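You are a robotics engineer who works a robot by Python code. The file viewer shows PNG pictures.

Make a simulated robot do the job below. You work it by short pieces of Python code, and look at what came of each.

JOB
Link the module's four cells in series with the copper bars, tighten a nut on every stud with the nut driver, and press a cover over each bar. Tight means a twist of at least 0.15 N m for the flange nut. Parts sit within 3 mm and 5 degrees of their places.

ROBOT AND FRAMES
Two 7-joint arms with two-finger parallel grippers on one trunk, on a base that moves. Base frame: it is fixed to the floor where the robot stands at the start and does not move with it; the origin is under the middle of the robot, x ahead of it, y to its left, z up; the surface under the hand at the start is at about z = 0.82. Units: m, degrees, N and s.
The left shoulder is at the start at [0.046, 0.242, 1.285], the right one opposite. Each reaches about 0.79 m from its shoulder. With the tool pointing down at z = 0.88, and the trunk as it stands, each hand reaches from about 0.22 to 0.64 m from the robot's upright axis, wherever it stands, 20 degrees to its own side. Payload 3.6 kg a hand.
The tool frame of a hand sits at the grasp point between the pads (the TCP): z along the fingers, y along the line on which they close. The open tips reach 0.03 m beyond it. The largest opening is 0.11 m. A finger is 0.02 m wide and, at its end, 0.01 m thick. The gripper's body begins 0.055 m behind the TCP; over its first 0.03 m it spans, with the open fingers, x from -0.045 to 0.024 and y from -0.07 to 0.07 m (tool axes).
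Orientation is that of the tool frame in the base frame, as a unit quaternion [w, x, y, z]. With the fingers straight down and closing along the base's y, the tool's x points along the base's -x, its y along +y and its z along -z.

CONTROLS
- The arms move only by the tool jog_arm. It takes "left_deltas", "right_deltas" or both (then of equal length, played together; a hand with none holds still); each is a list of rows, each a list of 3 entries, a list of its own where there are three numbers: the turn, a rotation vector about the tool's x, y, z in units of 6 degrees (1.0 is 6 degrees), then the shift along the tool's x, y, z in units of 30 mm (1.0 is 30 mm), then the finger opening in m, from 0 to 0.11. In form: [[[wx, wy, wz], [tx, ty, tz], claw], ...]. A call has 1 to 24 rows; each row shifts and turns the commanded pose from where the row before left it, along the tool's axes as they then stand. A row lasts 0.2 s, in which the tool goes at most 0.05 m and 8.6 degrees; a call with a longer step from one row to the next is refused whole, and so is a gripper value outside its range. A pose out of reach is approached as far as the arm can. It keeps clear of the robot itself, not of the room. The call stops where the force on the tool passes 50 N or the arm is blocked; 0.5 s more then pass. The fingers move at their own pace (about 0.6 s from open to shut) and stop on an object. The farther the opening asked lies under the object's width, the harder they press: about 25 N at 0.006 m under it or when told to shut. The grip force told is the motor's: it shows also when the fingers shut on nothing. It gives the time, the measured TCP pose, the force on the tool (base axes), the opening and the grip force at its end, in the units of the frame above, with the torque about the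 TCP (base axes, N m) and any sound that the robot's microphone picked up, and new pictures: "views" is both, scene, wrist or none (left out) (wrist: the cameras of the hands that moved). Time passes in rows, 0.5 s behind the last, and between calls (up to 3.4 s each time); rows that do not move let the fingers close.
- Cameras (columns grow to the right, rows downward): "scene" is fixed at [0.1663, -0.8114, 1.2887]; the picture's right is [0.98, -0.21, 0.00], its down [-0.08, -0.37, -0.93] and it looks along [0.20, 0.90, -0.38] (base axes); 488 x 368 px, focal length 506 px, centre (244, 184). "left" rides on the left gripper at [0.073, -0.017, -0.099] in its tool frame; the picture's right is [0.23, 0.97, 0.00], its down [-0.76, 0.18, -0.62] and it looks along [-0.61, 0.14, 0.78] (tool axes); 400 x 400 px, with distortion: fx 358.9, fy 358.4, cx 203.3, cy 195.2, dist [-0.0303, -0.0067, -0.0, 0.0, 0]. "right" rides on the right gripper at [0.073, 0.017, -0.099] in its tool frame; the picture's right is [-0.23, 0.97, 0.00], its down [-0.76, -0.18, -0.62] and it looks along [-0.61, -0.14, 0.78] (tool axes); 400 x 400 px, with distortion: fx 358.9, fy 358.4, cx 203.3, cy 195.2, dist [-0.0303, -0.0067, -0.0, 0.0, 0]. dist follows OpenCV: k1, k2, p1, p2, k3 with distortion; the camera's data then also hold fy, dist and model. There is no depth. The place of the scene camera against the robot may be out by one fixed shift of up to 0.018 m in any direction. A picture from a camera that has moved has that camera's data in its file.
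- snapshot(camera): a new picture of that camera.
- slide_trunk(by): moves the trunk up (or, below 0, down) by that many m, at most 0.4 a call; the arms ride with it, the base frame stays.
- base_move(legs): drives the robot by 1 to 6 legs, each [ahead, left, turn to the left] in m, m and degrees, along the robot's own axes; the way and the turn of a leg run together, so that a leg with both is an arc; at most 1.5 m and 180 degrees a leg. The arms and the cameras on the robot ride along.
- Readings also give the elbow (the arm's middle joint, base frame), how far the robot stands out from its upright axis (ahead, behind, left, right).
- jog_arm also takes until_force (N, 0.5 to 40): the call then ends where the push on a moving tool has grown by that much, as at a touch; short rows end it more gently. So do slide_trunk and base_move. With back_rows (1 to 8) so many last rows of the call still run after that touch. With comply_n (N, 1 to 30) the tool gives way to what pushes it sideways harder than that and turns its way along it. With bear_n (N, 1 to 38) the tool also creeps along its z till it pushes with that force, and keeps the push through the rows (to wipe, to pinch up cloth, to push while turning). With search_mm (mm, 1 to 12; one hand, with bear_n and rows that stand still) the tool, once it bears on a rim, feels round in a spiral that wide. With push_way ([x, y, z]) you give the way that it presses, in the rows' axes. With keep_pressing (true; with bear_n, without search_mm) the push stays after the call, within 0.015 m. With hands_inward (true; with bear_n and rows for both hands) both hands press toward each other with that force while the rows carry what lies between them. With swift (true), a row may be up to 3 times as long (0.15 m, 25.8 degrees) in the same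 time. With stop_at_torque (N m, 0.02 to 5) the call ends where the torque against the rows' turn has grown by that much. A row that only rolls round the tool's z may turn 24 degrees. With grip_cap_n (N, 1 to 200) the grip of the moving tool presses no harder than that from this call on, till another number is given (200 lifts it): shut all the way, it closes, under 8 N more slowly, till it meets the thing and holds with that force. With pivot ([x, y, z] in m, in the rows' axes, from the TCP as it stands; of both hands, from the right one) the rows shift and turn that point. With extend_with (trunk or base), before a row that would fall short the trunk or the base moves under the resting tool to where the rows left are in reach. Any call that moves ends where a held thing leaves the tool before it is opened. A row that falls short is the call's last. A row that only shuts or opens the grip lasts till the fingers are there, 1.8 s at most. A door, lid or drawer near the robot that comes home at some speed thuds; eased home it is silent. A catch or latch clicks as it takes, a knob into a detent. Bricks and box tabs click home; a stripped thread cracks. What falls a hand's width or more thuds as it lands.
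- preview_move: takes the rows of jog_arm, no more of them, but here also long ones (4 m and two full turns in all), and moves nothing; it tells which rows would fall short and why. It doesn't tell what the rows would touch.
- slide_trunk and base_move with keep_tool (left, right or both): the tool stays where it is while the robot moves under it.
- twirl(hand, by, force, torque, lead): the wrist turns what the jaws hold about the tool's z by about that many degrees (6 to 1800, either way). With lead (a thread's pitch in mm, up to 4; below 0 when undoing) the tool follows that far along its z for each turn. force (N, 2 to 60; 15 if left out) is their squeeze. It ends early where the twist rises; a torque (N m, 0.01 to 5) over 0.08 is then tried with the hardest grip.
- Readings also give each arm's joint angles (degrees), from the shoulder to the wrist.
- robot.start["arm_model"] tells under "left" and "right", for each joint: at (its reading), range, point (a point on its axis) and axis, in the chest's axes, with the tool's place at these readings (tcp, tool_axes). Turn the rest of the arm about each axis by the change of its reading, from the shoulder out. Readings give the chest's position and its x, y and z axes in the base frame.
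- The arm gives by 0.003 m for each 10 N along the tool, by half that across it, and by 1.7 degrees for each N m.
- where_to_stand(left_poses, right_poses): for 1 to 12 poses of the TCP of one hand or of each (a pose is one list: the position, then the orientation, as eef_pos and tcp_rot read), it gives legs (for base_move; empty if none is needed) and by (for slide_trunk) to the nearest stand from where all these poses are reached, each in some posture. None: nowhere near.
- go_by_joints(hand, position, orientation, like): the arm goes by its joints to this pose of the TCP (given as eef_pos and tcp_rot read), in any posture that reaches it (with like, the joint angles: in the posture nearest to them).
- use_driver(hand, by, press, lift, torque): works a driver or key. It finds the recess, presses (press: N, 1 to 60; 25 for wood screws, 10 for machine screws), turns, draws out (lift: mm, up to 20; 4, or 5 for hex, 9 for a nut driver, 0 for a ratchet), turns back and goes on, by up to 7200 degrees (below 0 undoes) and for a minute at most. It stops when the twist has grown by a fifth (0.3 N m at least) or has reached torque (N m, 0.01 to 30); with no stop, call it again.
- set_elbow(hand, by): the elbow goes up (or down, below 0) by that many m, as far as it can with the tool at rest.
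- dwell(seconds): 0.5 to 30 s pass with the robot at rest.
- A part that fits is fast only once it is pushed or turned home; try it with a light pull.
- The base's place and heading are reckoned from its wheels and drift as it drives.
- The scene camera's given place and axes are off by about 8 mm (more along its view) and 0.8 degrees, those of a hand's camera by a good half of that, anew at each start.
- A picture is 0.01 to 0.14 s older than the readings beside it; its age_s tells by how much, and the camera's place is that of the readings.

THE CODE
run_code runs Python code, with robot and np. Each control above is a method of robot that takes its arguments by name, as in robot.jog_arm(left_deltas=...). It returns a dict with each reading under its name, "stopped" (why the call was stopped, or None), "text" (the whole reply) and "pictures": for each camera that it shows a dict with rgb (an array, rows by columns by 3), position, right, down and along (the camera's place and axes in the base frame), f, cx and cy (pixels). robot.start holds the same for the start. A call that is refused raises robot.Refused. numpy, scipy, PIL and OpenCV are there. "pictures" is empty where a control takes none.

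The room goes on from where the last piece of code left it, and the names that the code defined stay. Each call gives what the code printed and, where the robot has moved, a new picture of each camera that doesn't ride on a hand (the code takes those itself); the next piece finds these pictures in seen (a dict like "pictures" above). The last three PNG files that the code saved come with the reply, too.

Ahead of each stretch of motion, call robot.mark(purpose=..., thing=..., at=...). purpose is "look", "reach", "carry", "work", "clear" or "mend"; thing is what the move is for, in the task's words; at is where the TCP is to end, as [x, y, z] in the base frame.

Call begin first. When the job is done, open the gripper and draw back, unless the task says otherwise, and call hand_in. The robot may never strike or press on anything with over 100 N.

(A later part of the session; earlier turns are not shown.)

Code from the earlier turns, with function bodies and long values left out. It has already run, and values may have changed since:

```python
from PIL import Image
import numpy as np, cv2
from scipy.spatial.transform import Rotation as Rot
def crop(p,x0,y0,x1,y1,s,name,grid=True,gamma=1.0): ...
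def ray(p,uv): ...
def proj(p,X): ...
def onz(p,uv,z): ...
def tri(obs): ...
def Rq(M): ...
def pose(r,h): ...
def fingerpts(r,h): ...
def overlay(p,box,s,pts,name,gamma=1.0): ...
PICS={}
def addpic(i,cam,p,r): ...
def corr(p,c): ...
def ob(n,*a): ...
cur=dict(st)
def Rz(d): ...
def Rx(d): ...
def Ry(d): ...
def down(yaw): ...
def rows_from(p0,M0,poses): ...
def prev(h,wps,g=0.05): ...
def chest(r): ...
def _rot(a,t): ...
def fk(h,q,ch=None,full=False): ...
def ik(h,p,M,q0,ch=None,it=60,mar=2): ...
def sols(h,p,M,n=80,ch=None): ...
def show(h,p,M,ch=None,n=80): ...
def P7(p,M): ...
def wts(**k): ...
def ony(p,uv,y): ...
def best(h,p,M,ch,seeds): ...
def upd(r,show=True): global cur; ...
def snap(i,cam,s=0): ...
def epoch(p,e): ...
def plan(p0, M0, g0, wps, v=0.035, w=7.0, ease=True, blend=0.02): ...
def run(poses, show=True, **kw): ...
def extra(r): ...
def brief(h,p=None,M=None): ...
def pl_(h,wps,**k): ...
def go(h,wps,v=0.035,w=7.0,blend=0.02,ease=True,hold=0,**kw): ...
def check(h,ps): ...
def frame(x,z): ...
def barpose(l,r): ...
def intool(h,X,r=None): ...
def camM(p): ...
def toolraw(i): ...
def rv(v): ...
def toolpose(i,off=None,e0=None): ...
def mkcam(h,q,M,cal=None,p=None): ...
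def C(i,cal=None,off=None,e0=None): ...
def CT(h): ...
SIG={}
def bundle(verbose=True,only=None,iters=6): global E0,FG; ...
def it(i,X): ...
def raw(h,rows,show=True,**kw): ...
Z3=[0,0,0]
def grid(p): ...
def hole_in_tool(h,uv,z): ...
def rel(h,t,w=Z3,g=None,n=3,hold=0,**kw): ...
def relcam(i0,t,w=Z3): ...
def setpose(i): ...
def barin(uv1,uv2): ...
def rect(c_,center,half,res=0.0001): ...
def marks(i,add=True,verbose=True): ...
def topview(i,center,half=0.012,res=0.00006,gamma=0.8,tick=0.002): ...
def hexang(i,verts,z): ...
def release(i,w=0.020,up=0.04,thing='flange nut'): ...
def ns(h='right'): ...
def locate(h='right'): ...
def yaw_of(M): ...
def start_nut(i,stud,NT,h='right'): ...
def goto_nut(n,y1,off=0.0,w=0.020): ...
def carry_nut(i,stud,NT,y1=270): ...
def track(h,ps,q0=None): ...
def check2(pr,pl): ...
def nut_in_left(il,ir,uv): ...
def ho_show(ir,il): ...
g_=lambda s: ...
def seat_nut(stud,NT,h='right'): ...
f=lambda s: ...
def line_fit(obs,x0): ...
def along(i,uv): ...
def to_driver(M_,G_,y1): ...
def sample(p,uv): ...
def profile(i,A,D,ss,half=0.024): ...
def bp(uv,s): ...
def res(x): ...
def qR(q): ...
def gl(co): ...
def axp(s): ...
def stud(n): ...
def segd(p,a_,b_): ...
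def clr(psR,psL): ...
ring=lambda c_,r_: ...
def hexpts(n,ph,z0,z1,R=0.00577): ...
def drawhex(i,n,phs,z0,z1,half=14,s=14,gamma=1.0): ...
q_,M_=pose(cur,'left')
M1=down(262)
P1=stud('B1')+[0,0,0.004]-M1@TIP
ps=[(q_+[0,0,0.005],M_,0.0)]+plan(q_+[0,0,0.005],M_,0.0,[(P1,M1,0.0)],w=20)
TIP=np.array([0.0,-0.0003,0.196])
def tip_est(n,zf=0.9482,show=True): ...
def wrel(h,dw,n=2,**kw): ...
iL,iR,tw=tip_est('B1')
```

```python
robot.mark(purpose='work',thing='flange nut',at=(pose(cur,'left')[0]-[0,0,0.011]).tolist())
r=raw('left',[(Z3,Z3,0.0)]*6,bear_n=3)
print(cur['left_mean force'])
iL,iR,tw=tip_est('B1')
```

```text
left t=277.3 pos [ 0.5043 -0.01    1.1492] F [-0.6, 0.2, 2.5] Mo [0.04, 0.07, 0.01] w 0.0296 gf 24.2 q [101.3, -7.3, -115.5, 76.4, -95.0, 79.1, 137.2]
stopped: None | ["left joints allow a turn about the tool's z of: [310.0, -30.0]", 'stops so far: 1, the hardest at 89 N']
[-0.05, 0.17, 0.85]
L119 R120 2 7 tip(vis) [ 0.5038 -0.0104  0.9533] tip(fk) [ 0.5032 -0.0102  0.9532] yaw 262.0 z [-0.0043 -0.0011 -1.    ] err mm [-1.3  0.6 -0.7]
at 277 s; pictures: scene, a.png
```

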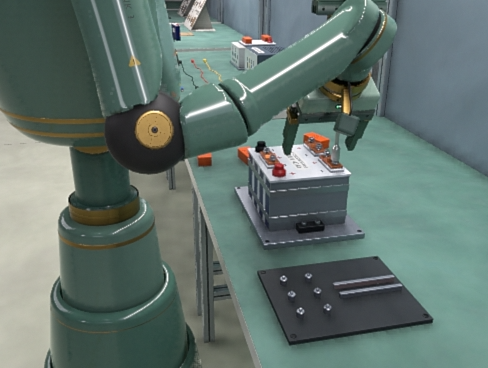

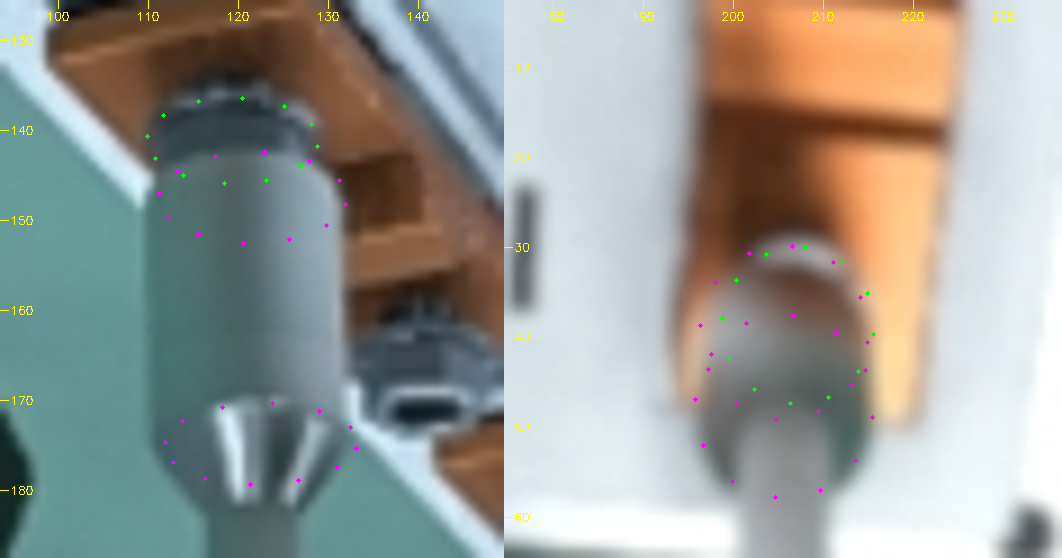

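```python
q_,M_=pose(cur,'left'); tw0=q_+M_@TIP
def tipposes(t0,M0,wps,n):
    # wps: list of (tip position, M); n rows for each stretch; straight tip path
    out=[]
    for (t1,M1),k in zip(wps,n):
        rv_=Rot.from_matrix(M1@M0.T).as_rotvec()
        for j in range(1,k+1):
            f=j/k; M=Rot.from_rotvec(rv_*f).as_matrix()@M0; out.append((t0+(t1-t0)*f-M@TIP,M,0.0))
        t0,M0=t1,M1
    return out
Mt=Ry(-5)@M_
ps=tipposes(tw0,M_,[(tw0+[-0.0005,0,-0.0004],Mt),(tw0+[0.003,-0.0005,-0.0004],Mt)],[4,4])
r=run({'left':ps+[ps[-1]]*2},bear_n=2.5)
print(cur['left_mean force'])
iL,iR,tw=tip_est('B1')
```

```text
left t=279.5 pos [ 0.4883 -0.0111  1.1486] F [-2.3, 1.1, 1.4] Mo [0.09, 0.3, 0.0] w 0.0296 gf 23.9 q [103.3, -6.8, -116.2, 83.8, -99.8, 75.7, 146.9] err mm [-1.9 -0.6  0.4] deg [0.08 0.36 0.08]
stopped: None | ["left joints allow a turn about the tool's z of: [320.0, -20.0]", 'stops so far: 1, the hardest at 89 N']
[-1.94, 0.67, 1.78]
L121 R122 2 7 tip(vis) [ 0.5043 -0.0105  0.9528] tip(fk) [ 0.503  -0.011   0.9532] yaw 262.1 z [ 0.0765  0.0003 -0.9971] err mm [-0.7  0.5 -1.2]
at 280 s; pictures: scene, a.png
```

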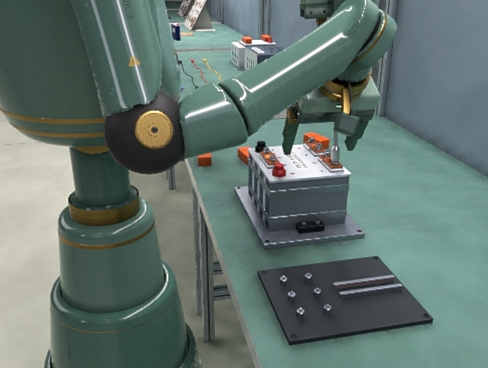

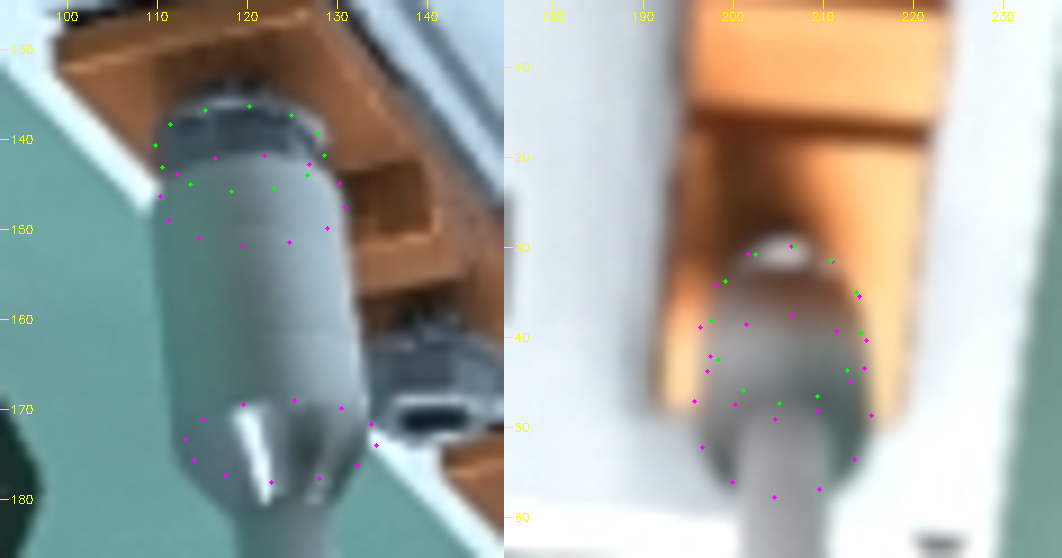

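```python
tcmd=tw0+[0.003,-0.0005,-0.0004]
q_,M_=pose(cur,'left'); t_=q_+M_@TIP
Ma=M_@Rz(40); Mb=Ry(2.5)@M_@Rz(65)
ps=tipposes(t_,M_,[(t_,Ma),(t_,Mb)],[6,4])
r=run({'left':ps+[ps[-1]]*2},bear_n=3.5)
print(cur['left_mean force'])
iL,iR,tw=tip_est('B1')
```

```text
left t=282.1 pos [ 0.4996 -0.0104  1.1456] F [-2.1, 0.2, 1.3] Mo [-0.01, 0.27, 0.0] w 0.0296 gf 23.9 q [102.9, -7.7, -117.8, 79.3, -94.5, 75.1, 76.9] err mm [ 3.   0.9 -3.4] deg [-0.22  0.12  0.2 ]
stopped: None | ["left joints allow a turn about the tool's z of: [250.0, -90.0]", 'stops so far: 1, the hardest at 89 N']
[-1.05, 0.2, 1.05]
L123 R124 6 7 tip(vis) [ 0.5059 -0.0103  0.949 ] tip(fk) [ 0.5056 -0.0108  0.9497] yaw 197.3 z [ 0.0308 -0.0034 -0.9995] err mm [ 0.8  0.7 -5. ]
at 282 s; pictures: scene, a.png
```

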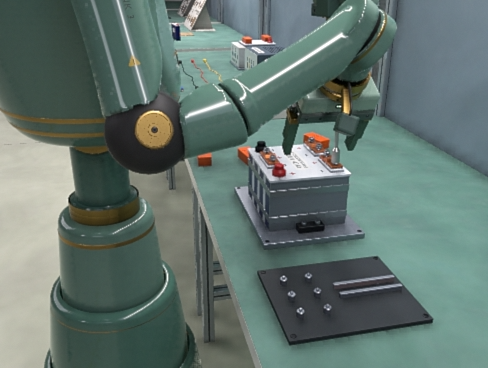

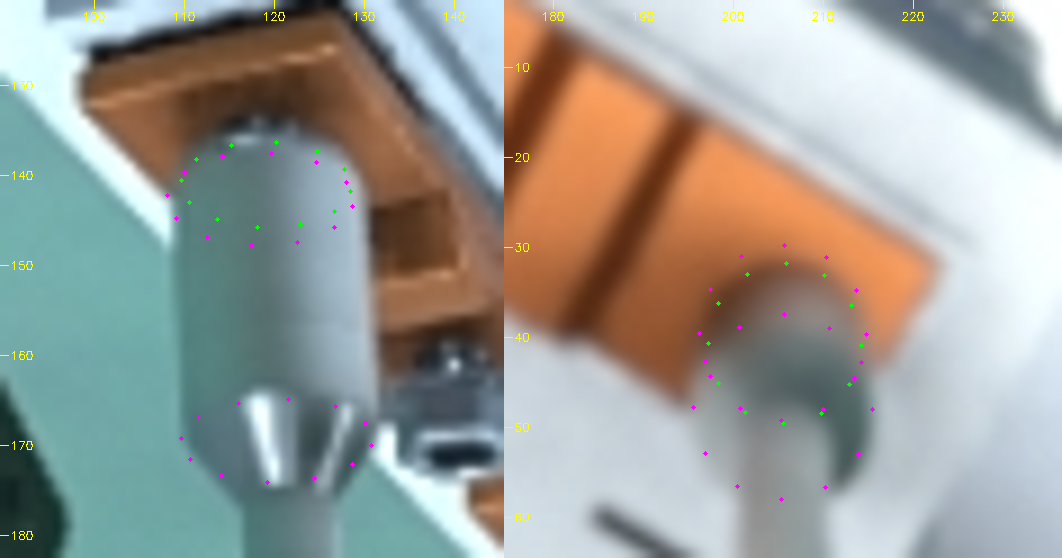

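```python
def rollrows(deg,mx=24):
    n=int(np.ceil(abs(deg)/mx+0.8)); f=np.ones(n); 
    if n>2: f[0]=0.6; f[-1]=0.6
    f=f/f.sum()*deg
    return [((0,0,x),Z3,0.0) for x in f]
def torows(ps,h='left'):
    return [(np.array(w)*6,np.array(t)*0.03,g) for w,t,g in rows_from(*pose(cur,h),ps)]
def side(): 
    m=cur['left_moment']; return np.round([-m[1]/0.196,m[0]/0.196],1)
q_,M_=pose(cur,'left'); t_=q_+M_@TIP
rows=torows(tipposes(t_,M_,[(t_+[-0.0019,0,0],Ry(2.2)@M_@Rz(14))],[2]))+rollrows(215)
r=raw('left',rows+[(Z3,Z3,0.0)]*2,bear_n=4,stop_at_torque=0.15)
print(cur['left_mean force'],side())
iL,iR,tw=tip_est('B1')
```

```text
left t=285.1 pos [ 0.5046 -0.0101  1.1443] F [-0.9, 0.7, 3.1] Mo [0.1, 0.26, 0.02] w 0.0296 gf 24.5 q [102.9, -8.7, -118.9, 76.2, -90.9, 75.6, -156.4]
stopped: None | ["left joints allow a turn about the tool's z of: [10.0, -330.0]", 'stops so far: 1, the hardest at 89 N']
[-1.29, 0.35, 2.74] [-1.3  0.5]
L125 R126 0 7 tip(vis) [ 0.5037 -0.01    0.9479] tip(fk) [ 0.5045 -0.01    0.9483] yaw 327.7 z [ 0.0006  0.0019 -1.    ] err mm [-1.4  1.  -6.1]
at 285 s; pictures: scene, a.png
```

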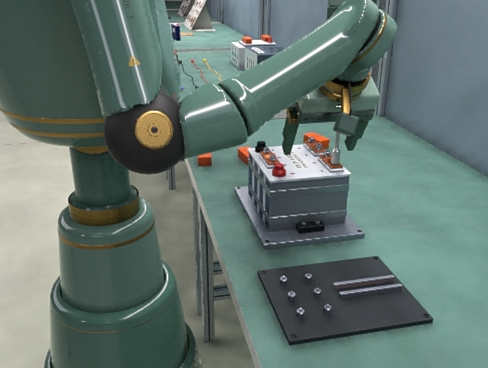

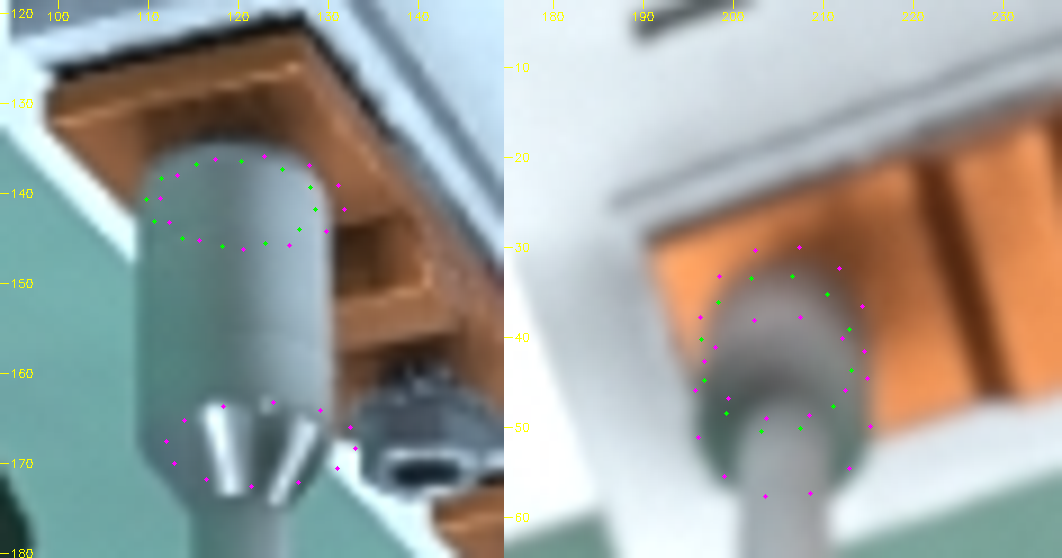

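```python
r=wrel('left',[-0.002,0.0007,0.0006],w=(0,0,-4),n=2,hold=2); print(cur['left_mean force'],side())
zs=(pose(cur,'left')[0])[2]
r=raw('left',[(Z3,(0,0,-0.0035),0.0),(Z3,(0,0,-0.003),0.0)]+rollrows(-301)); print(side())
iL,iR,tw=tip_est('B1',zf=0.9473)
```

```text
left t=286.0 pos [ 0.503  -0.0105  1.1439] F [1.0, -0.2, -0.3] Mo [0.02, -0.01, 0.0] w 0.0296 gf 23.8 q [103.1, -8.2, -118.8, 77.5, -91.4, 74.9, -150.8]
stopped: None | ["left joints allow a turn about the tool's z of: [20.0, -320.0]", 'stops so far: 1, the hardest at 89 N']
[0.3, 0.38, 0.97] [0.1 0.1]
left t=290.0 pos [ 0.5036 -0.0101  1.1499] F [0.3, -1.1, -0.4] Mo [0.0, 0.05, -0.02] w 0.0296 gf 24.2 q [101.1, -6.9, -114.9, 77.2, -96.3, 79.6, 148.9]
stopped: None | ["left joints allow a turn about the tool's z of: [320.0, -20.0]", 'stops so far: 1, the hardest at 89 N']
[-0.3  0. ]
L127 R128 1 7 tip(vis) [ 0.5027 -0.01    0.9543] tip(fk) [ 0.5033 -0.0107  0.9539] yaw 272.9 z [ 0.0001 -0.0028 -1.    ] err mm [-2.3  1.   0.3]
at 290 s; pictures: scene, a.png
```

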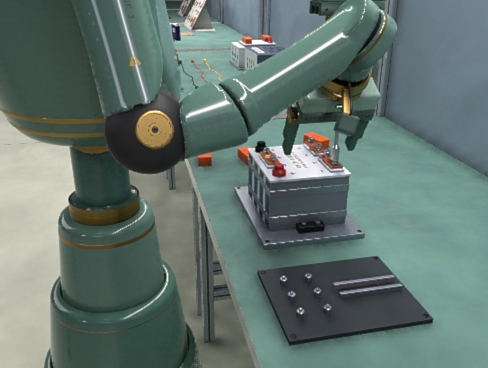

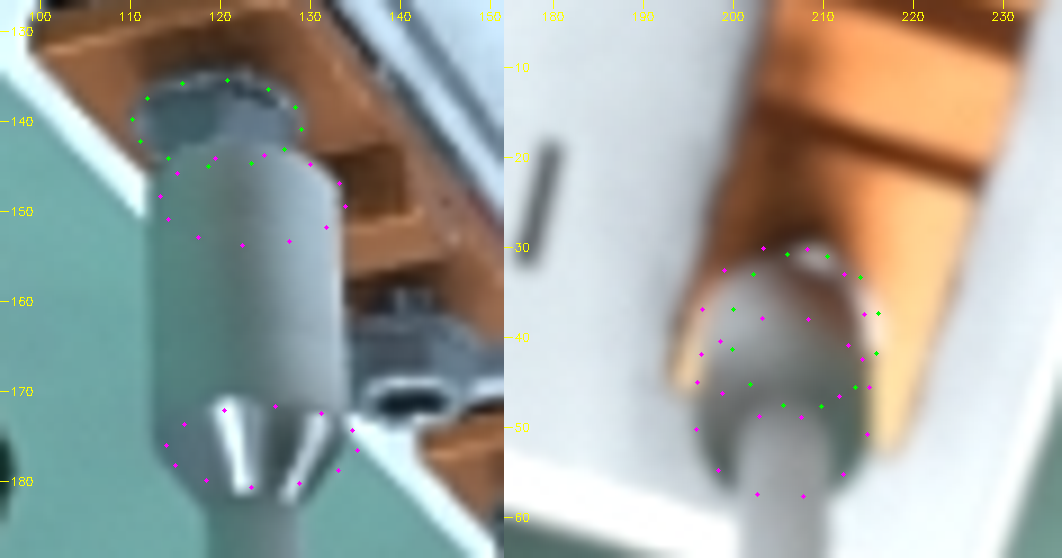

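```python
q_,M_=pose(cur,'left')
r=wrel('left',[0.0021,-0.0006,0],w=(0,0,-3),n=1)
iL,iR,tw=tip_est('B1',zf=0.9473); import shutil; shutil.copy('a.png','b.png')
r=raw('left',[(Z3,Z3,0.0)]*5,bear_n=3); print(cur['left_mean force'],side())
iL,iR,tw=tip_est('B1',zf=0.9473)
```

```text
left t=290.6 pos [ 0.5048 -0.0102  1.1504] F [0.4, 0.4, -1.2] Mo [0.02, -0.03, 0.0] w 0.0296 gf 24.1 q [101.0, -7.1, -114.9, 76.8, -96.4, 79.6, 151.7]
stopped: None | ["left joints allow a turn about the tool's z of: [320.0, -20.0]", 'stops so far: 1, the hardest at 89 N']
L129 R130 1 7 tip(vis) [ 0.5049 -0.0107  0.9537] tip(fk) [ 0.5051 -0.0102  0.9544] yaw 275.9 z [ 0.0028  0.0001 -1.    ] err mm [-0.2  0.3 -0.3]
left t=291.8 pos [ 0.5046 -0.0102  1.1488] F [-0.7, 0.3, 0.7] Mo [-0.09, 0.04, -0.02] w 0.0296 gf 24.1 q [100.8, -6.9, -114.9, 76.8, -96.5, 79.4, 151.5]
stopped: None | ["left joints allow a turn about the tool's z of: [320.0, -20.0]", 'stops so far: 1, the hardest at 89 N']
[0.04, 0.14, 1.23] [-0.2 -0.5]
L131 R132 1 7 tip(vis) [ 0.5052 -0.0109  0.9532] tip(fk) [ 0.5049 -0.0108  0.9528] yaw 275.7 z [ 0.003  -0.0027 -1.    ] err mm [ 0.1  0.1 -0.8]
at 292 s; pictures: scene, b.png, a.png
```

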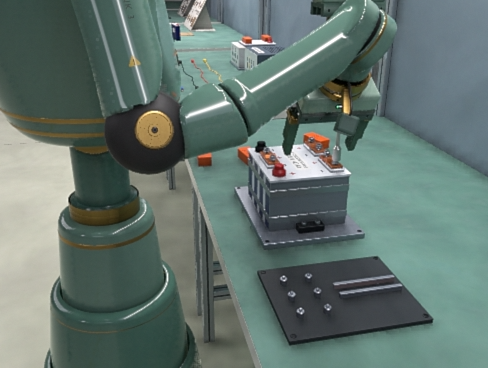

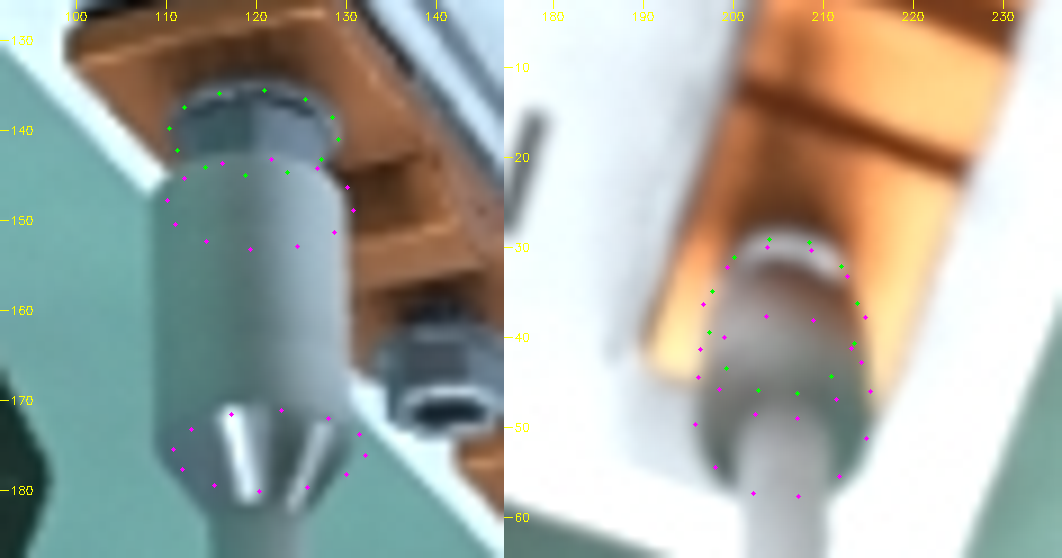

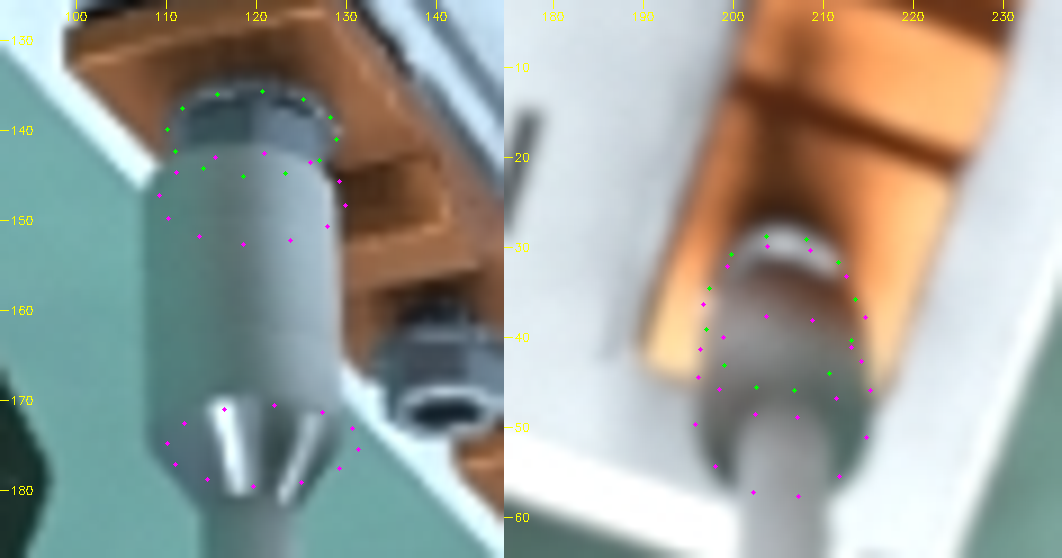

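```python
LEAN=4.5; HOOK=np.array([1.,0,0])
def Ml(y,lean=None): return Ry(-(LEAN if lean is None else lean))@down(y)
def yawl(M): return yaw_of(Ry(np.degrees(np.arcsin(M[0,2])))@M)
def tipq(n,pics=True):
    iL=ns('left'); m2=marks(iL,verbose=False)
    if len(m2): bundle(False,iters=1,only=[iL]) if False else bundle(False,iters=1)
    q_l,M_l=toolpose(iL); return q_l+M_l@TIP,len(m2)
def world_rows(steps):
    # steps: (roll deg about tool z, world shift); the tool's z stays
    q_,M_=pose(cur,'left'); rows=[]
    for ro,sh in steps:
        rows.append(((0,0,ro),M_.T@np.array(sh,float),0.0)); M_=M_@Rz(ro)
    return rows
def stroke(deg,corr=Z3,off=0.0018,push=0.0025,mx=24,tq=0.15,bear=3.5):
    s=HOOK*(off+push)
    st=[(0,np.array(corr)),(0,Z3),(0,s*0.35),(0,s*0.35),(5,s*0.3),(10,Z3)]
    rr=[x[0][2] for x in rollrows(deg-15,mx)]
    st+=[(x,-HOOK*push/2 if k in(5,6) else Z3) for k,x in enumerate(rr)]
    r=raw('left',world_rows(st),False,bear_n=bear,stop_at_torque=tq)
    q_,M_=pose(cur,'left'); print('  stroke t',cur['t'],'tip',np.round(q_+M_@TIP,4),'side',side(),'Fz',cur['left_wrist_force'][2],'Mz',cur['left_moment'][2],'j7',cur['left_joint angles'][6],r['stopped'])
    return r
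q_,M_=pose(cur,'left'); t_=q_+M_@TIP
tgt=t_+[-0.0005-0.0018,0.0005,0.0018]
ps=tipposes(t_,M_,[(t_+[0,0,0.002],M_),(tgt,Ry(-LEAN)@M_@Rz(2))],[1,3])
r=run({'left':ps}); iL,iR,tw=tip_est('B1',zf=0.9473); shutil.copy('a.png','b.png')
corr=(stud('B1')-HOOK*0.0018-tw)*[1,1,0]; print(corr)
r=stroke(300,corr*0.7)
iL,iR,tw=tip_est('B1',zf=0.9465)
```

```text
left t=293.0 pos [ 0.4874 -0.0108  1.149 ] F [-0.2, 0.0, -1.1] Mo [0.0, 0.04, -0.03] w 0.0296 gf 23.9 q [103.0, -6.7, -115.6, 84.3, -101.0, 76.5, 159.4] err mm [ 0.5 -1.1 -1. ] deg [0.29 0.14 0.31]
stopped: None | ["left joints allow a turn about the tool's z of: [330.0, -10.0]", 'stops so far: 1, the hardest at 89 N']
L133 R134 1 7 tip(vis) [ 0.5029 -0.0105  0.9539] tip(fk) [ 0.5026 -0.0103  0.9536] yaw 274.0 z [ 0.079   0.0027 -0.9969] err mm [-2.2  0.5 -0.1]
[ 0.0004 -0.0005  0.    ]
  stroke t 297.3 tip [ 0.5034 -0.01    0.9467] side [-1.   1.1] Fz 1.4 Mz 0.0 j7 -140.7 None
Traceback (most recent call last):
  File "code22", line 65, in bundle
    J,rf=nj(fres,np.arange(24));add(J,np.arange(24),rf,True)
         ~~^^^^^^^^^^^^^^^^^^^^
  File "code22", line 61, in nj
    r=f(x);J=np.zeros((len(r),len(idx)))
  File "code22", line 49, in fres
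    c_=C(i,x[:6])
  File "code22", line 25, in C
    if h=='scene': return corr(p,CAL[h] if cal is None else cal)
                          ~~~~^^^^^^^^^^^^^^^^^^^^^^^^^^^^^^^^^^
TypeError: 'numpy.ndarray' object is not callable
at 297 s; pictures: scene, a.png, b.png
```

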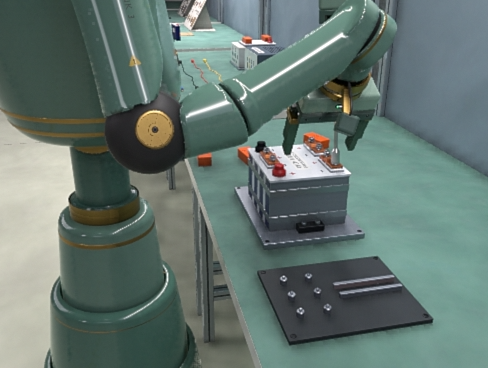

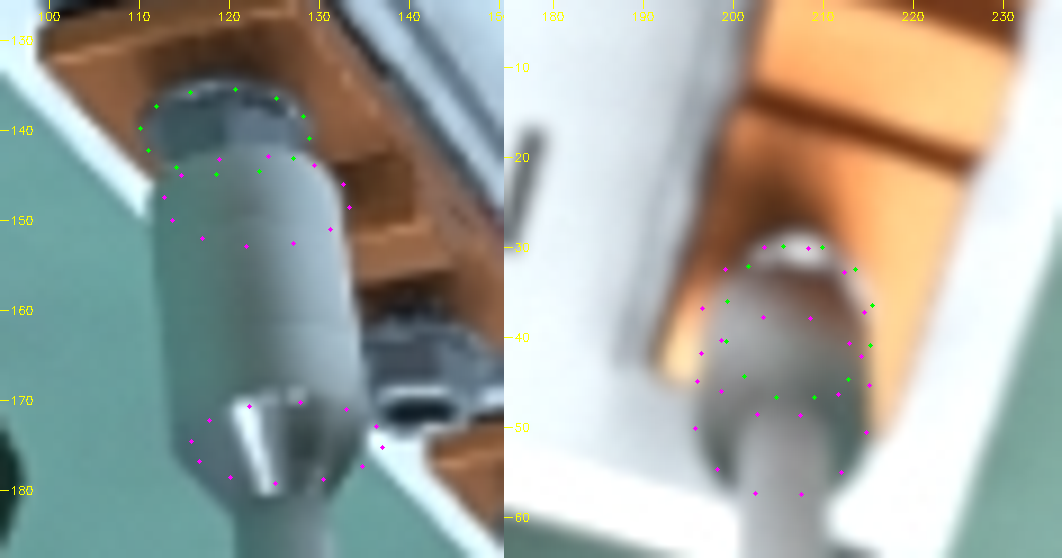

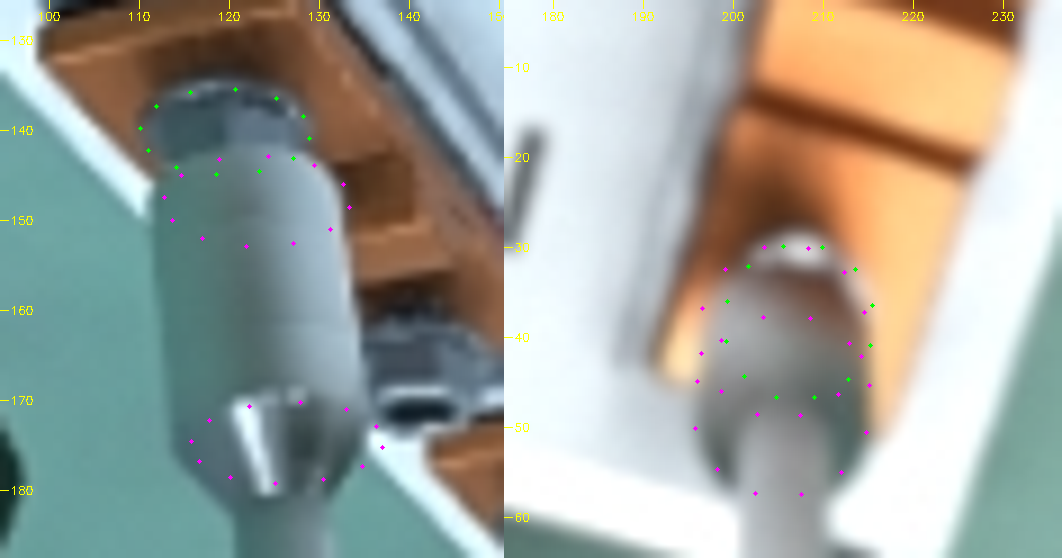

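```python
import linecache,ast
def restore(name):
    src=None
    for k,v in linecache.cache.items():
        if k.startswith('code') and len(v)>2:
            txt=''.join(v[2])
            try: tree=ast.parse(txt)
            except Exception: continue
            for nd in tree.body:
                if isinstance(nd,ast.FunctionDef) and nd.name==name: src=ast.get_source_segment(txt,nd)
    print(src); exec(src,globals())
restore('corr')
import time; t0=time.time(); iL,iR,tw=tip_est('B1',zf=0.9465); print(time.time()-t0)
```

```text
L137 R138 0 7 tip(vis) [ 0.5034 -0.0102  0.9473] tip(fk) [ 0.5034 -0.01    0.9467] yaw 333.8 z [ 0.074   0.0095 -0.9972] err mm [-1.7  0.8 -6.7]
1.3132328987121582
at 297 s; pictures: a.png
```

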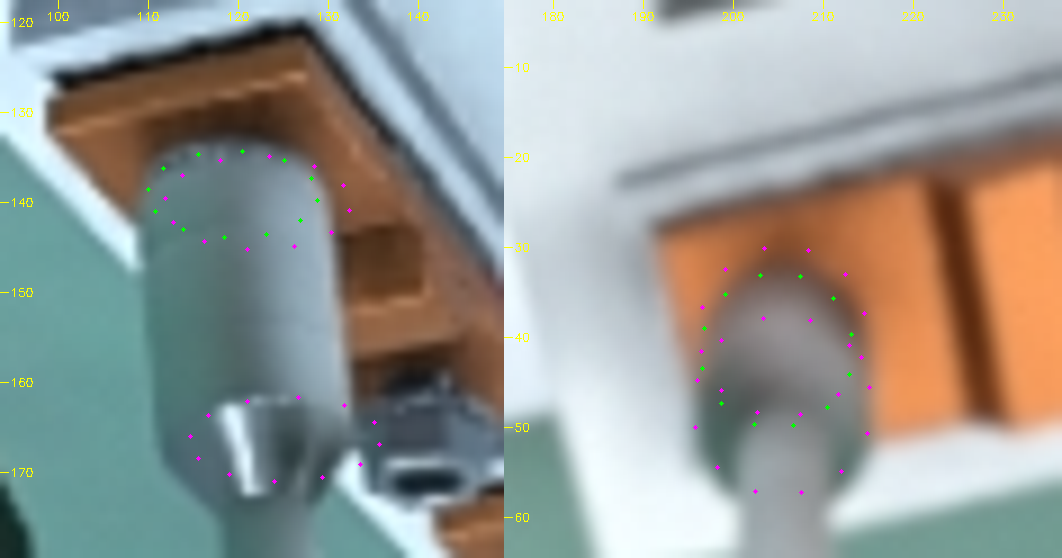

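```python
TIP=np.array([-0.0014,-0.0003,0.196]); ECC=TIP*[1,1,0]
def world_rows(steps):
    # steps: (roll deg about the driver's axis, world shift of the tip)
    q_,M_=pose(cur,'left'); rows=[]
    for ro,sh in steps:
        rows.append(((0,0,ro),M_.T@np.array(sh,float)+ECC-Rz(ro)@ECC,0.0)); M_=M_@Rz(ro)
    return rows
def wind(deg,shift=-HOOK*0.0018,lift=0.0065):
    z=pose(cur,'left')[1][:,2]
    rr=[x[0][2] for x in rollrows(-(deg-4))]
    st=[(-4,-z*lift*0.6),(0,-z*lift*0.4)]+[(x,np.array(shift)/3 if k<3 else Z3) for k,x in enumerate(rr)]
    r=raw('left',world_rows(st),False); assert not r['stopped'],r['text']
def aim(n,off=0.0018):
    tw,k=tipq(n); e=(stud(n)-HOOK*off-tw); print('  aim',k,'marks; need mm',np.round(e[:2]*1000,1),'tip z',round(tw[2],4),'j7',cur['left_joint angles'][6]); return e*[1,1,0]
for k in range(2):
    wind(305); e_=aim('B1'); r=stroke(305,e_*0.8)
    if r['stopped']: break
iL,iR,tw=tip_est('B1',zf=0.945)
```

```text
aim 1 marks; need mm [-1.7  1.3] tip z 0.952 j7 163.8
  stroke t 305.2 tip [ 0.5051 -0.0103  0.947 ] side [-1.4  0.1] Fz 4.5 Mz 0.03 j7 -139.8 None
  aim 1 marks; need mm [-1. -0.] tip z 0.9525 j7 163.6
  stroke t 313.4 tip [ 0.5035 -0.0094  0.9463] side [-1.2  0.3] Fz 1.1 Mz -0.03 j7 -139.4 None
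L141 R142 1 7 tip(vis) [ 0.5037 -0.0109  0.9458] tip(fk) [ 0.5035 -0.0094  0.9463] yaw 333.7 z [ 0.0804  0.0018 -0.9968] err mm [-1.3  0.1 -8.2]
at 313 s; pictures: scene, a.png
```

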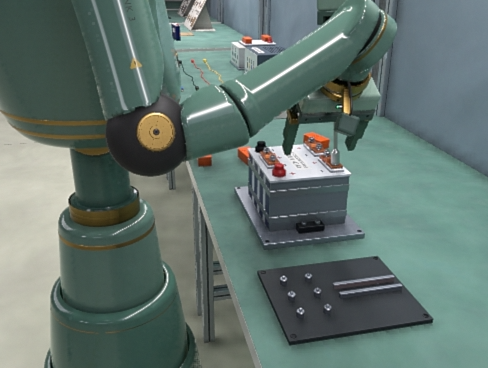

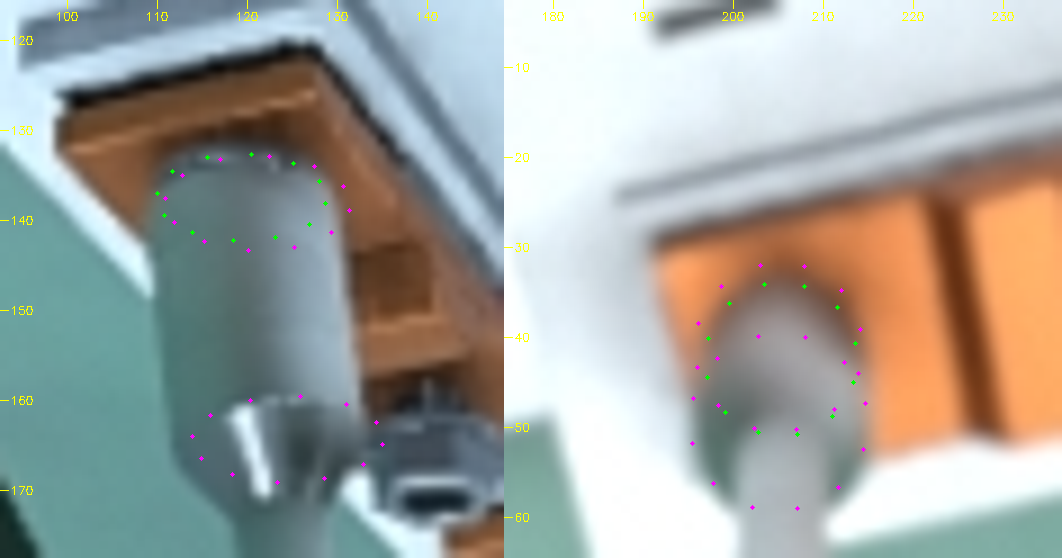

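```python
def edgev(a,u0,u1,v0,v1,f):
    p=f(a[v0:v1,u0:u1].astype(float)).mean(1); g=np.abs(np.diff(p)); g=np.maximum(g-0.3*g.max(),0); return v0+0.5+(g*np.arange(len(g))).sum()/g.sum()
def handle(i):
    a=PICS[i][1]['rgb']; f=lambda x:(x[...,0]-x[...,1])/(x.sum(2)+8)
    return edgev(a,202,210,84,103,f),edgev(a,202,210,104,122,f),edgev(a,195,215,190,215,f)
ids=[i for i in PICS if i[0]=='L' and int(i[1:])>=108]
for i in ids: print(i,np.round(handle(i),2),round(yaw_of(toolpose(i)[1])),PICS[i][2]['left_moment'])
Image.fromarray(np.hstack([crop(PICS[i][1],185,20,225,125,7,'a.png') for i in ('L109','L117','L133','L139','L141')])).save('a.png')
```

```text
L108 [ 94.41 112.85 201.92] -168 [-0.04, 0.0, 0.04]
L109 [ 94.65 112.78 201.78] -161 [0.01, 0.02, 0.01]
L111 [ 94.43 112.85 201.67] 124 [0.04, -0.01, -0.01]
L113 [ 94.85 112.72 201.51] -98 [0.03, 0.02, 0.01]
L115 [ 94.97 112.89 201.48] -98 [0.03, 0.02, 0.01]
L117 [ 94.82 112.82 201.6 ] -98 [-0.01, 0.03, -0.02]
L119 [ 94.82 112.96 201.52] -98 [0.04, 0.07, 0.01]
L121 [ 94.79 112.8  201.64] -98 [0.09, 0.3, 0.0]
L123 [ 94.7  112.75 201.58] -163 [-0.01, 0.27, 0.0]
L125 [ 95.01 113.2  201.41] -32 [0.1, 0.26, 0.02]
L127 [ 94.95 113.07 201.57] -87 [0.0, 0.05, -0.02]
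L129 [ 95.1  112.81 201.56] -84 [0.02, -0.03, 0.0]
L131 [ 95.16 113.02 201.6 ] -84 [-0.09, 0.04, -0.02]
L133 [ 94.9  112.82 201.54] -86 [0.0, 0.04, -0.03]
L135 [ 95.24 113.47 200.98] -26 [0.21, 0.2, 0.0]
L137 [ 95.36 113.48 200.97] -26 [0.21, 0.2, 0.0]
L139 [ 95.27 113.21 201.38] -81 [0.01, 0.0, 0.04]
L140 [ 95.49 113.61 200.91] -81 [0.0, -0.01, 0.0]
L141 [ 95.59 113.83 200.58] -26 [0.06, 0.23, -0.03]
at 313 s; pictures: a.png
```

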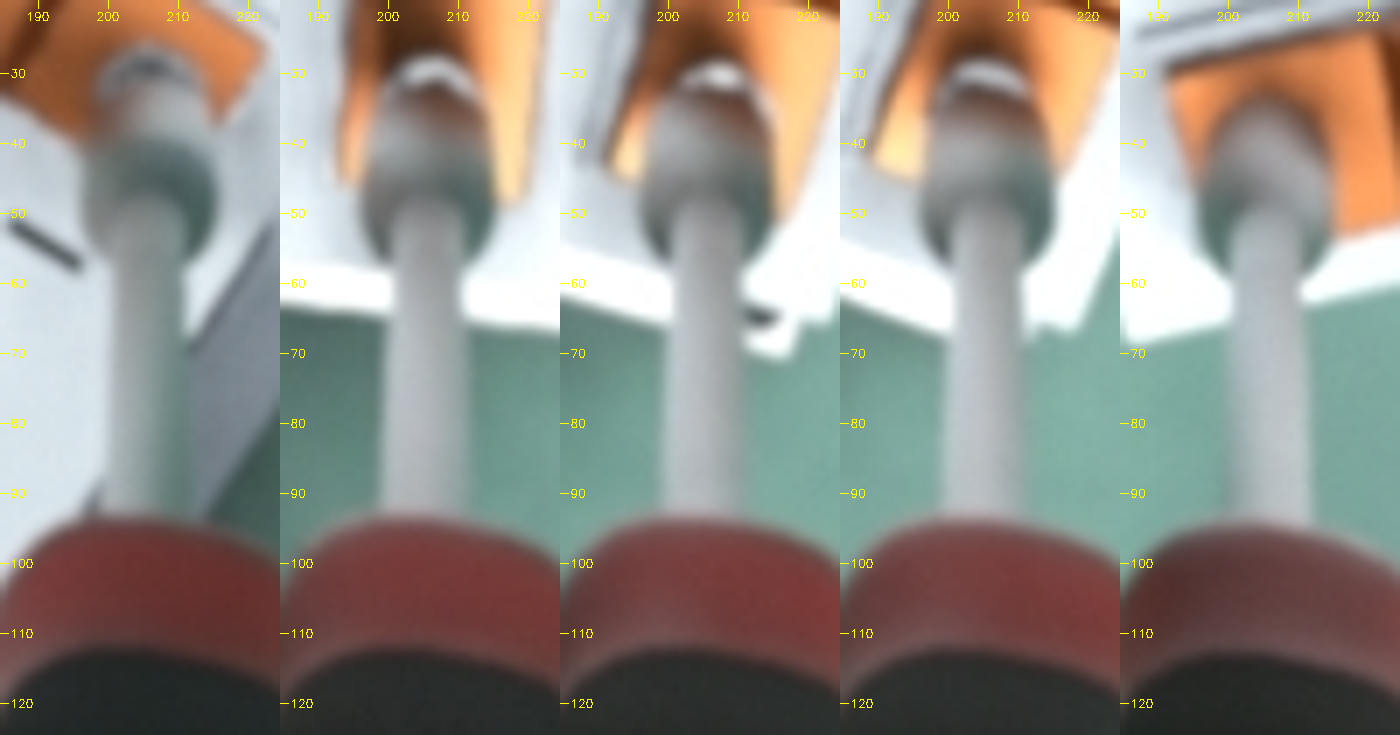

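```python
def settip(i):
    global TIP,ECC
    c_,b_,t_=handle(i); k=((c_-94.6)+(b_-112.8)+(201.8-t_)/1.2)/3
    TIP=np.array([-0.0007-0.0019*k,-0.0003,0.196]); ECC=TIP*[1,1,0]
def tipq(n):
    iL=ns('left'); settip(iL); m2=marks(iL,verbose=False)
    if len(m2): bundle(False,iters=1)
    q_l,M_l=toolpose(iL); return q_l+M_l@TIP,len(m2)
def aim(n,off=0.0018):
    tw,k=tipq(n); e=(stud(n)-HOOK*off-tw); print('  aim',k,'marks; need mm',np.round(e[:2]*1000,1),'tip z',round(tw[2],4),'j7',cur['left_joint angles'][6],'TIPx',round(TIP[0]*1000,1)); return e*[1,1,0]
def stroke(deg,cr=Z3,off=0.0018,push=0.002,mx=24,tq=0.12,bear=3.5):
    s=HOOK*(off+push)
    st=[(0,np.array(cr)),(0,Z3),(0,s*0.35),(0,s*0.35),(5,s*0.3),(10,Z3)]
    rr=[x[0][2] for x in rollrows(deg-15,mx)]; cs=np.cumsum(rr); k0=int(np.argmax(cs>=35))
    st+=[(x,-HOOK*(push+0.0004)/2 if k in(k0,k0+1) else Z3) for k,x in enumerate(rr)]
    rows=world_rows(st); j0=cur['left_joint angles'][6]
    for a_ in range(0,len(rows),24):
        r=raw('left',rows[a_:a_+24],False,bear_n=bear,stop_at_torque=tq)
        if r['stopped']: break
    q_,M_=pose(cur,'left'); print('  stroke t',cur['t'],'tip',np.round(q_+M_@TIP,4),'side',side(),'Fz',cur['left_wrist_force'][2],'Mz',cur['left_moment'][2],'turned',round(j0-cur['left_joint angles'][6]),r['stopped'])
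    if r['stopped']: extra(r)
    return r
settip('L141'); print(TIP)
wind(305); e_=aim('B1'); iR=ns('right')
overlay(C(iR),(95,115,150,165),14,ring(np.array([*stud('B1')[:2],0.9426]),0.0066),'b.png')
r=stroke(305,e_*0.8,mx=17.5,tq=0.06)
iL,iR,tw=tip_est('B1',zf=0.9436)
```

```text
[-0.0026 -0.0003  0.196 ]
  aim 1 marks; need mm [-1.3  0.3] tip z 0.9511 j7 163.4 TIPx -2.6
  stroke t 322.2 tip [ 0.5051 -0.011   0.9452] side [0.2 0.5] Fz -1.7 Mz -0.04 turned 275 stopped in row 24 (left hand): the torque grew by the amount asked; the commanded pose is now the measured one
stopped: stopped in row 24 (left hand): the torque grew by the amount asked; the commanded pose is now the measured one | ["left joints allow a turn about the tool's z of: [60.0, -310.0]", 'stops so far: 1, the hardest at 89 N', 'stopped in row 24 (left hand): the torque grew by the amount asked; the commanded pose is now the measured one']
L145 R146 3 6 tip(vis) [ 0.5052 -0.0115  0.9449] tip(fk) [ 0.5051 -0.011   0.9452] yaw 1.6 z [ 0.076   0.0011 -0.9971] err mm [ 0.1 -0.5 -9.1]
at 322 s; pictures: scene, b.png, a.png
```

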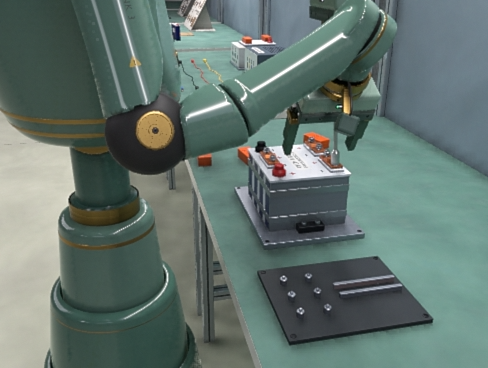

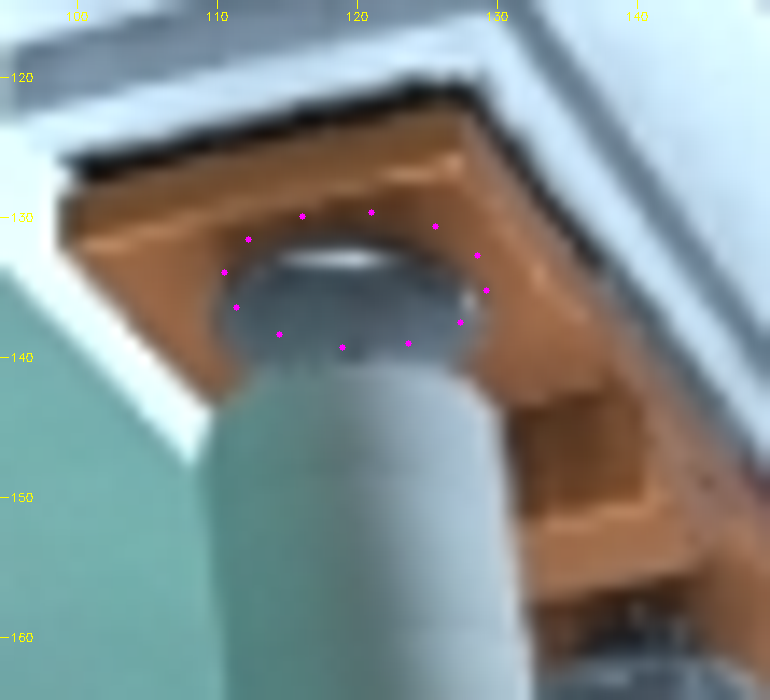

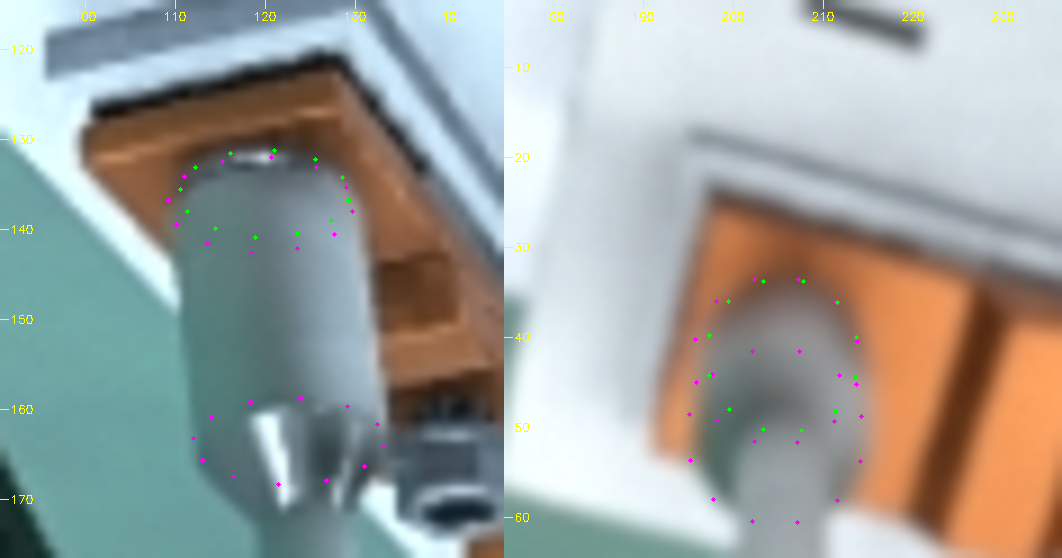

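```python
def tw_step(deg,n,bear=8,tq=0.3):
    j0=cur['left_joint angles'][6]
    r=raw('left',world_rows([(deg/n,Z3)]*n+[(0,Z3)]),False,bear_n=bear,stop_at_torque=tq)
    q_,M_=pose(cur,'left'); print('  t',cur['t'],'turned',round(j0-cur['left_joint angles'][6],1),'M_tool',np.round(M_.T@np.array(cur['left_moment']),3),'tip',np.round(q_+M_@TIP,4),'w',cur['left_grip_width'],'Fz',cur['left_wrist_force'][2],r['stopped'],[l for l in r['text'].split('\n') if 'sound' in l or 'heard' in l])
    return r
r=tw_step(8,3)
```

```text
t 323.4 turned 7.4 M_tool [-0.091  0.02  -0.032] tip [ 0.5051 -0.0113  0.9453] w 0.0296 Fz 5.7 None []
at 323 s; pictures: scene
```

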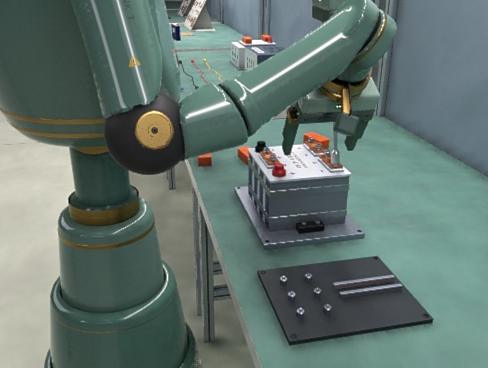

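```python
r=tw_step(16,4,tq=0.25)
if not r['stopped']: r=tw_step(16,4,tq=0.25)
```

```text
t 324.6 turned 16.3 M_tool [ 0.048  0.11  -0.091] tip [ 0.5049 -0.0114  0.9451] w 0.0296 Fz 5.5 None []
  t 325.8 turned 14.9 M_tool [ 0.023  0.045 -0.12 ] tip [ 0.5051 -0.0105  0.9449] w 0.0296 Fz 7.6 None []
at 326 s; pictures: scene
```

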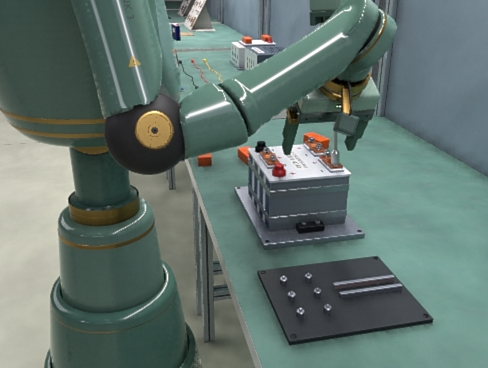

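```python
r=tw_step(16,3,tq=0.25)
i=ns('left'); print(handle(i),cur['left_joint angles'])
Image.fromarray(np.hstack([crop(PICS[k][1],140,80,280,310,3,'a.png',gamma=0.7) for k in ('L125','L145',i)])).save('a.png')
```

```text
t 327.1 turned 16.7 M_tool [ 0.001  0.066 -0.156] tip [ 0.505  -0.0115  0.9457] w 0.0296 Fz 8.2 None []
(np.float64(95.5423528013576), np.float64(114.10781281332532), np.float64(200.64592895147754)) [106.6, -8.8, -121.6, 84.5, -93.0, 68.8, -167.1]
at 327 s; pictures: scene, a.png
```

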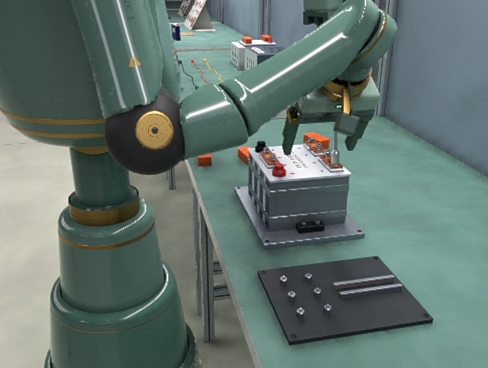

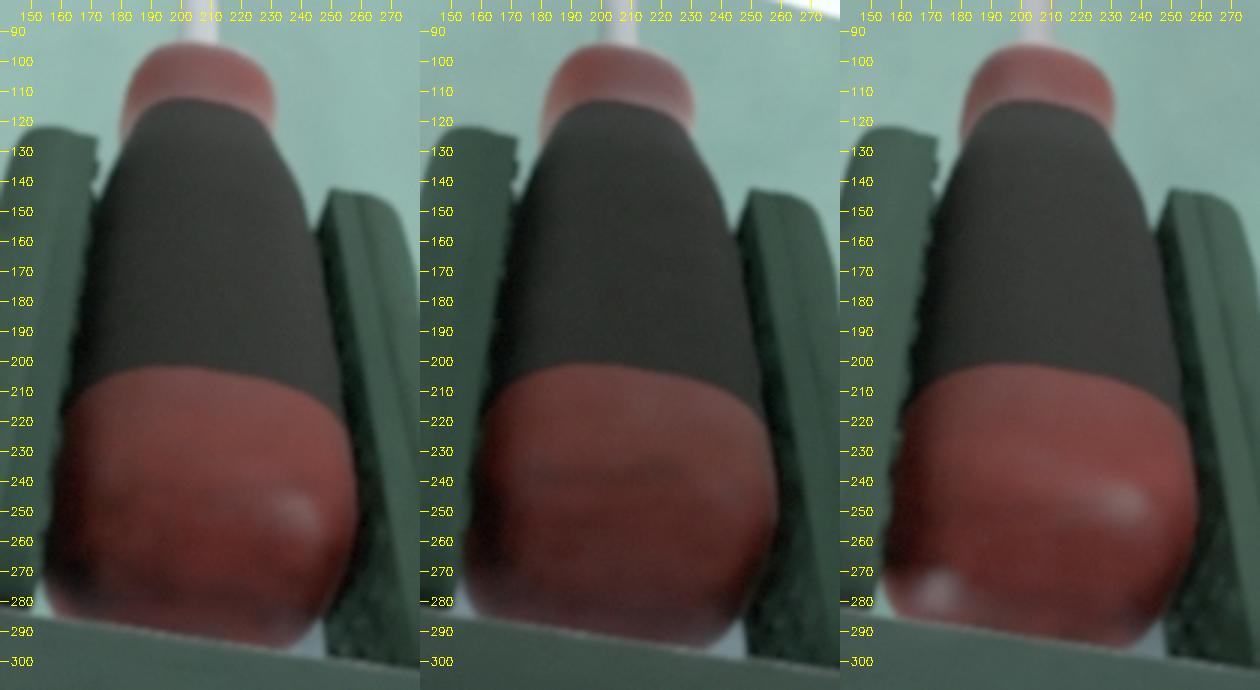

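```python
wind(127); e_=aim('B1'); r=stroke(60,e_*0.8,mx=10,tq=0.24,bear=5)
i=ns('left'); print(handle(i))
```

```text
aim 3 marks; need mm [-2.1  0.2] tip z 0.9483 j7 -40.9 TIPx -2.4
  stroke t 332.0 tip [ 0.5051 -0.012   0.9453] side [ 1.  -0.3] Fz 2.9 Mz 0.01 turned 59 None
(np.float64(95.94456377964251), np.float64(113.94613129929068), np.float64(200.6569845194586))
at 332 s; pictures: scene
```

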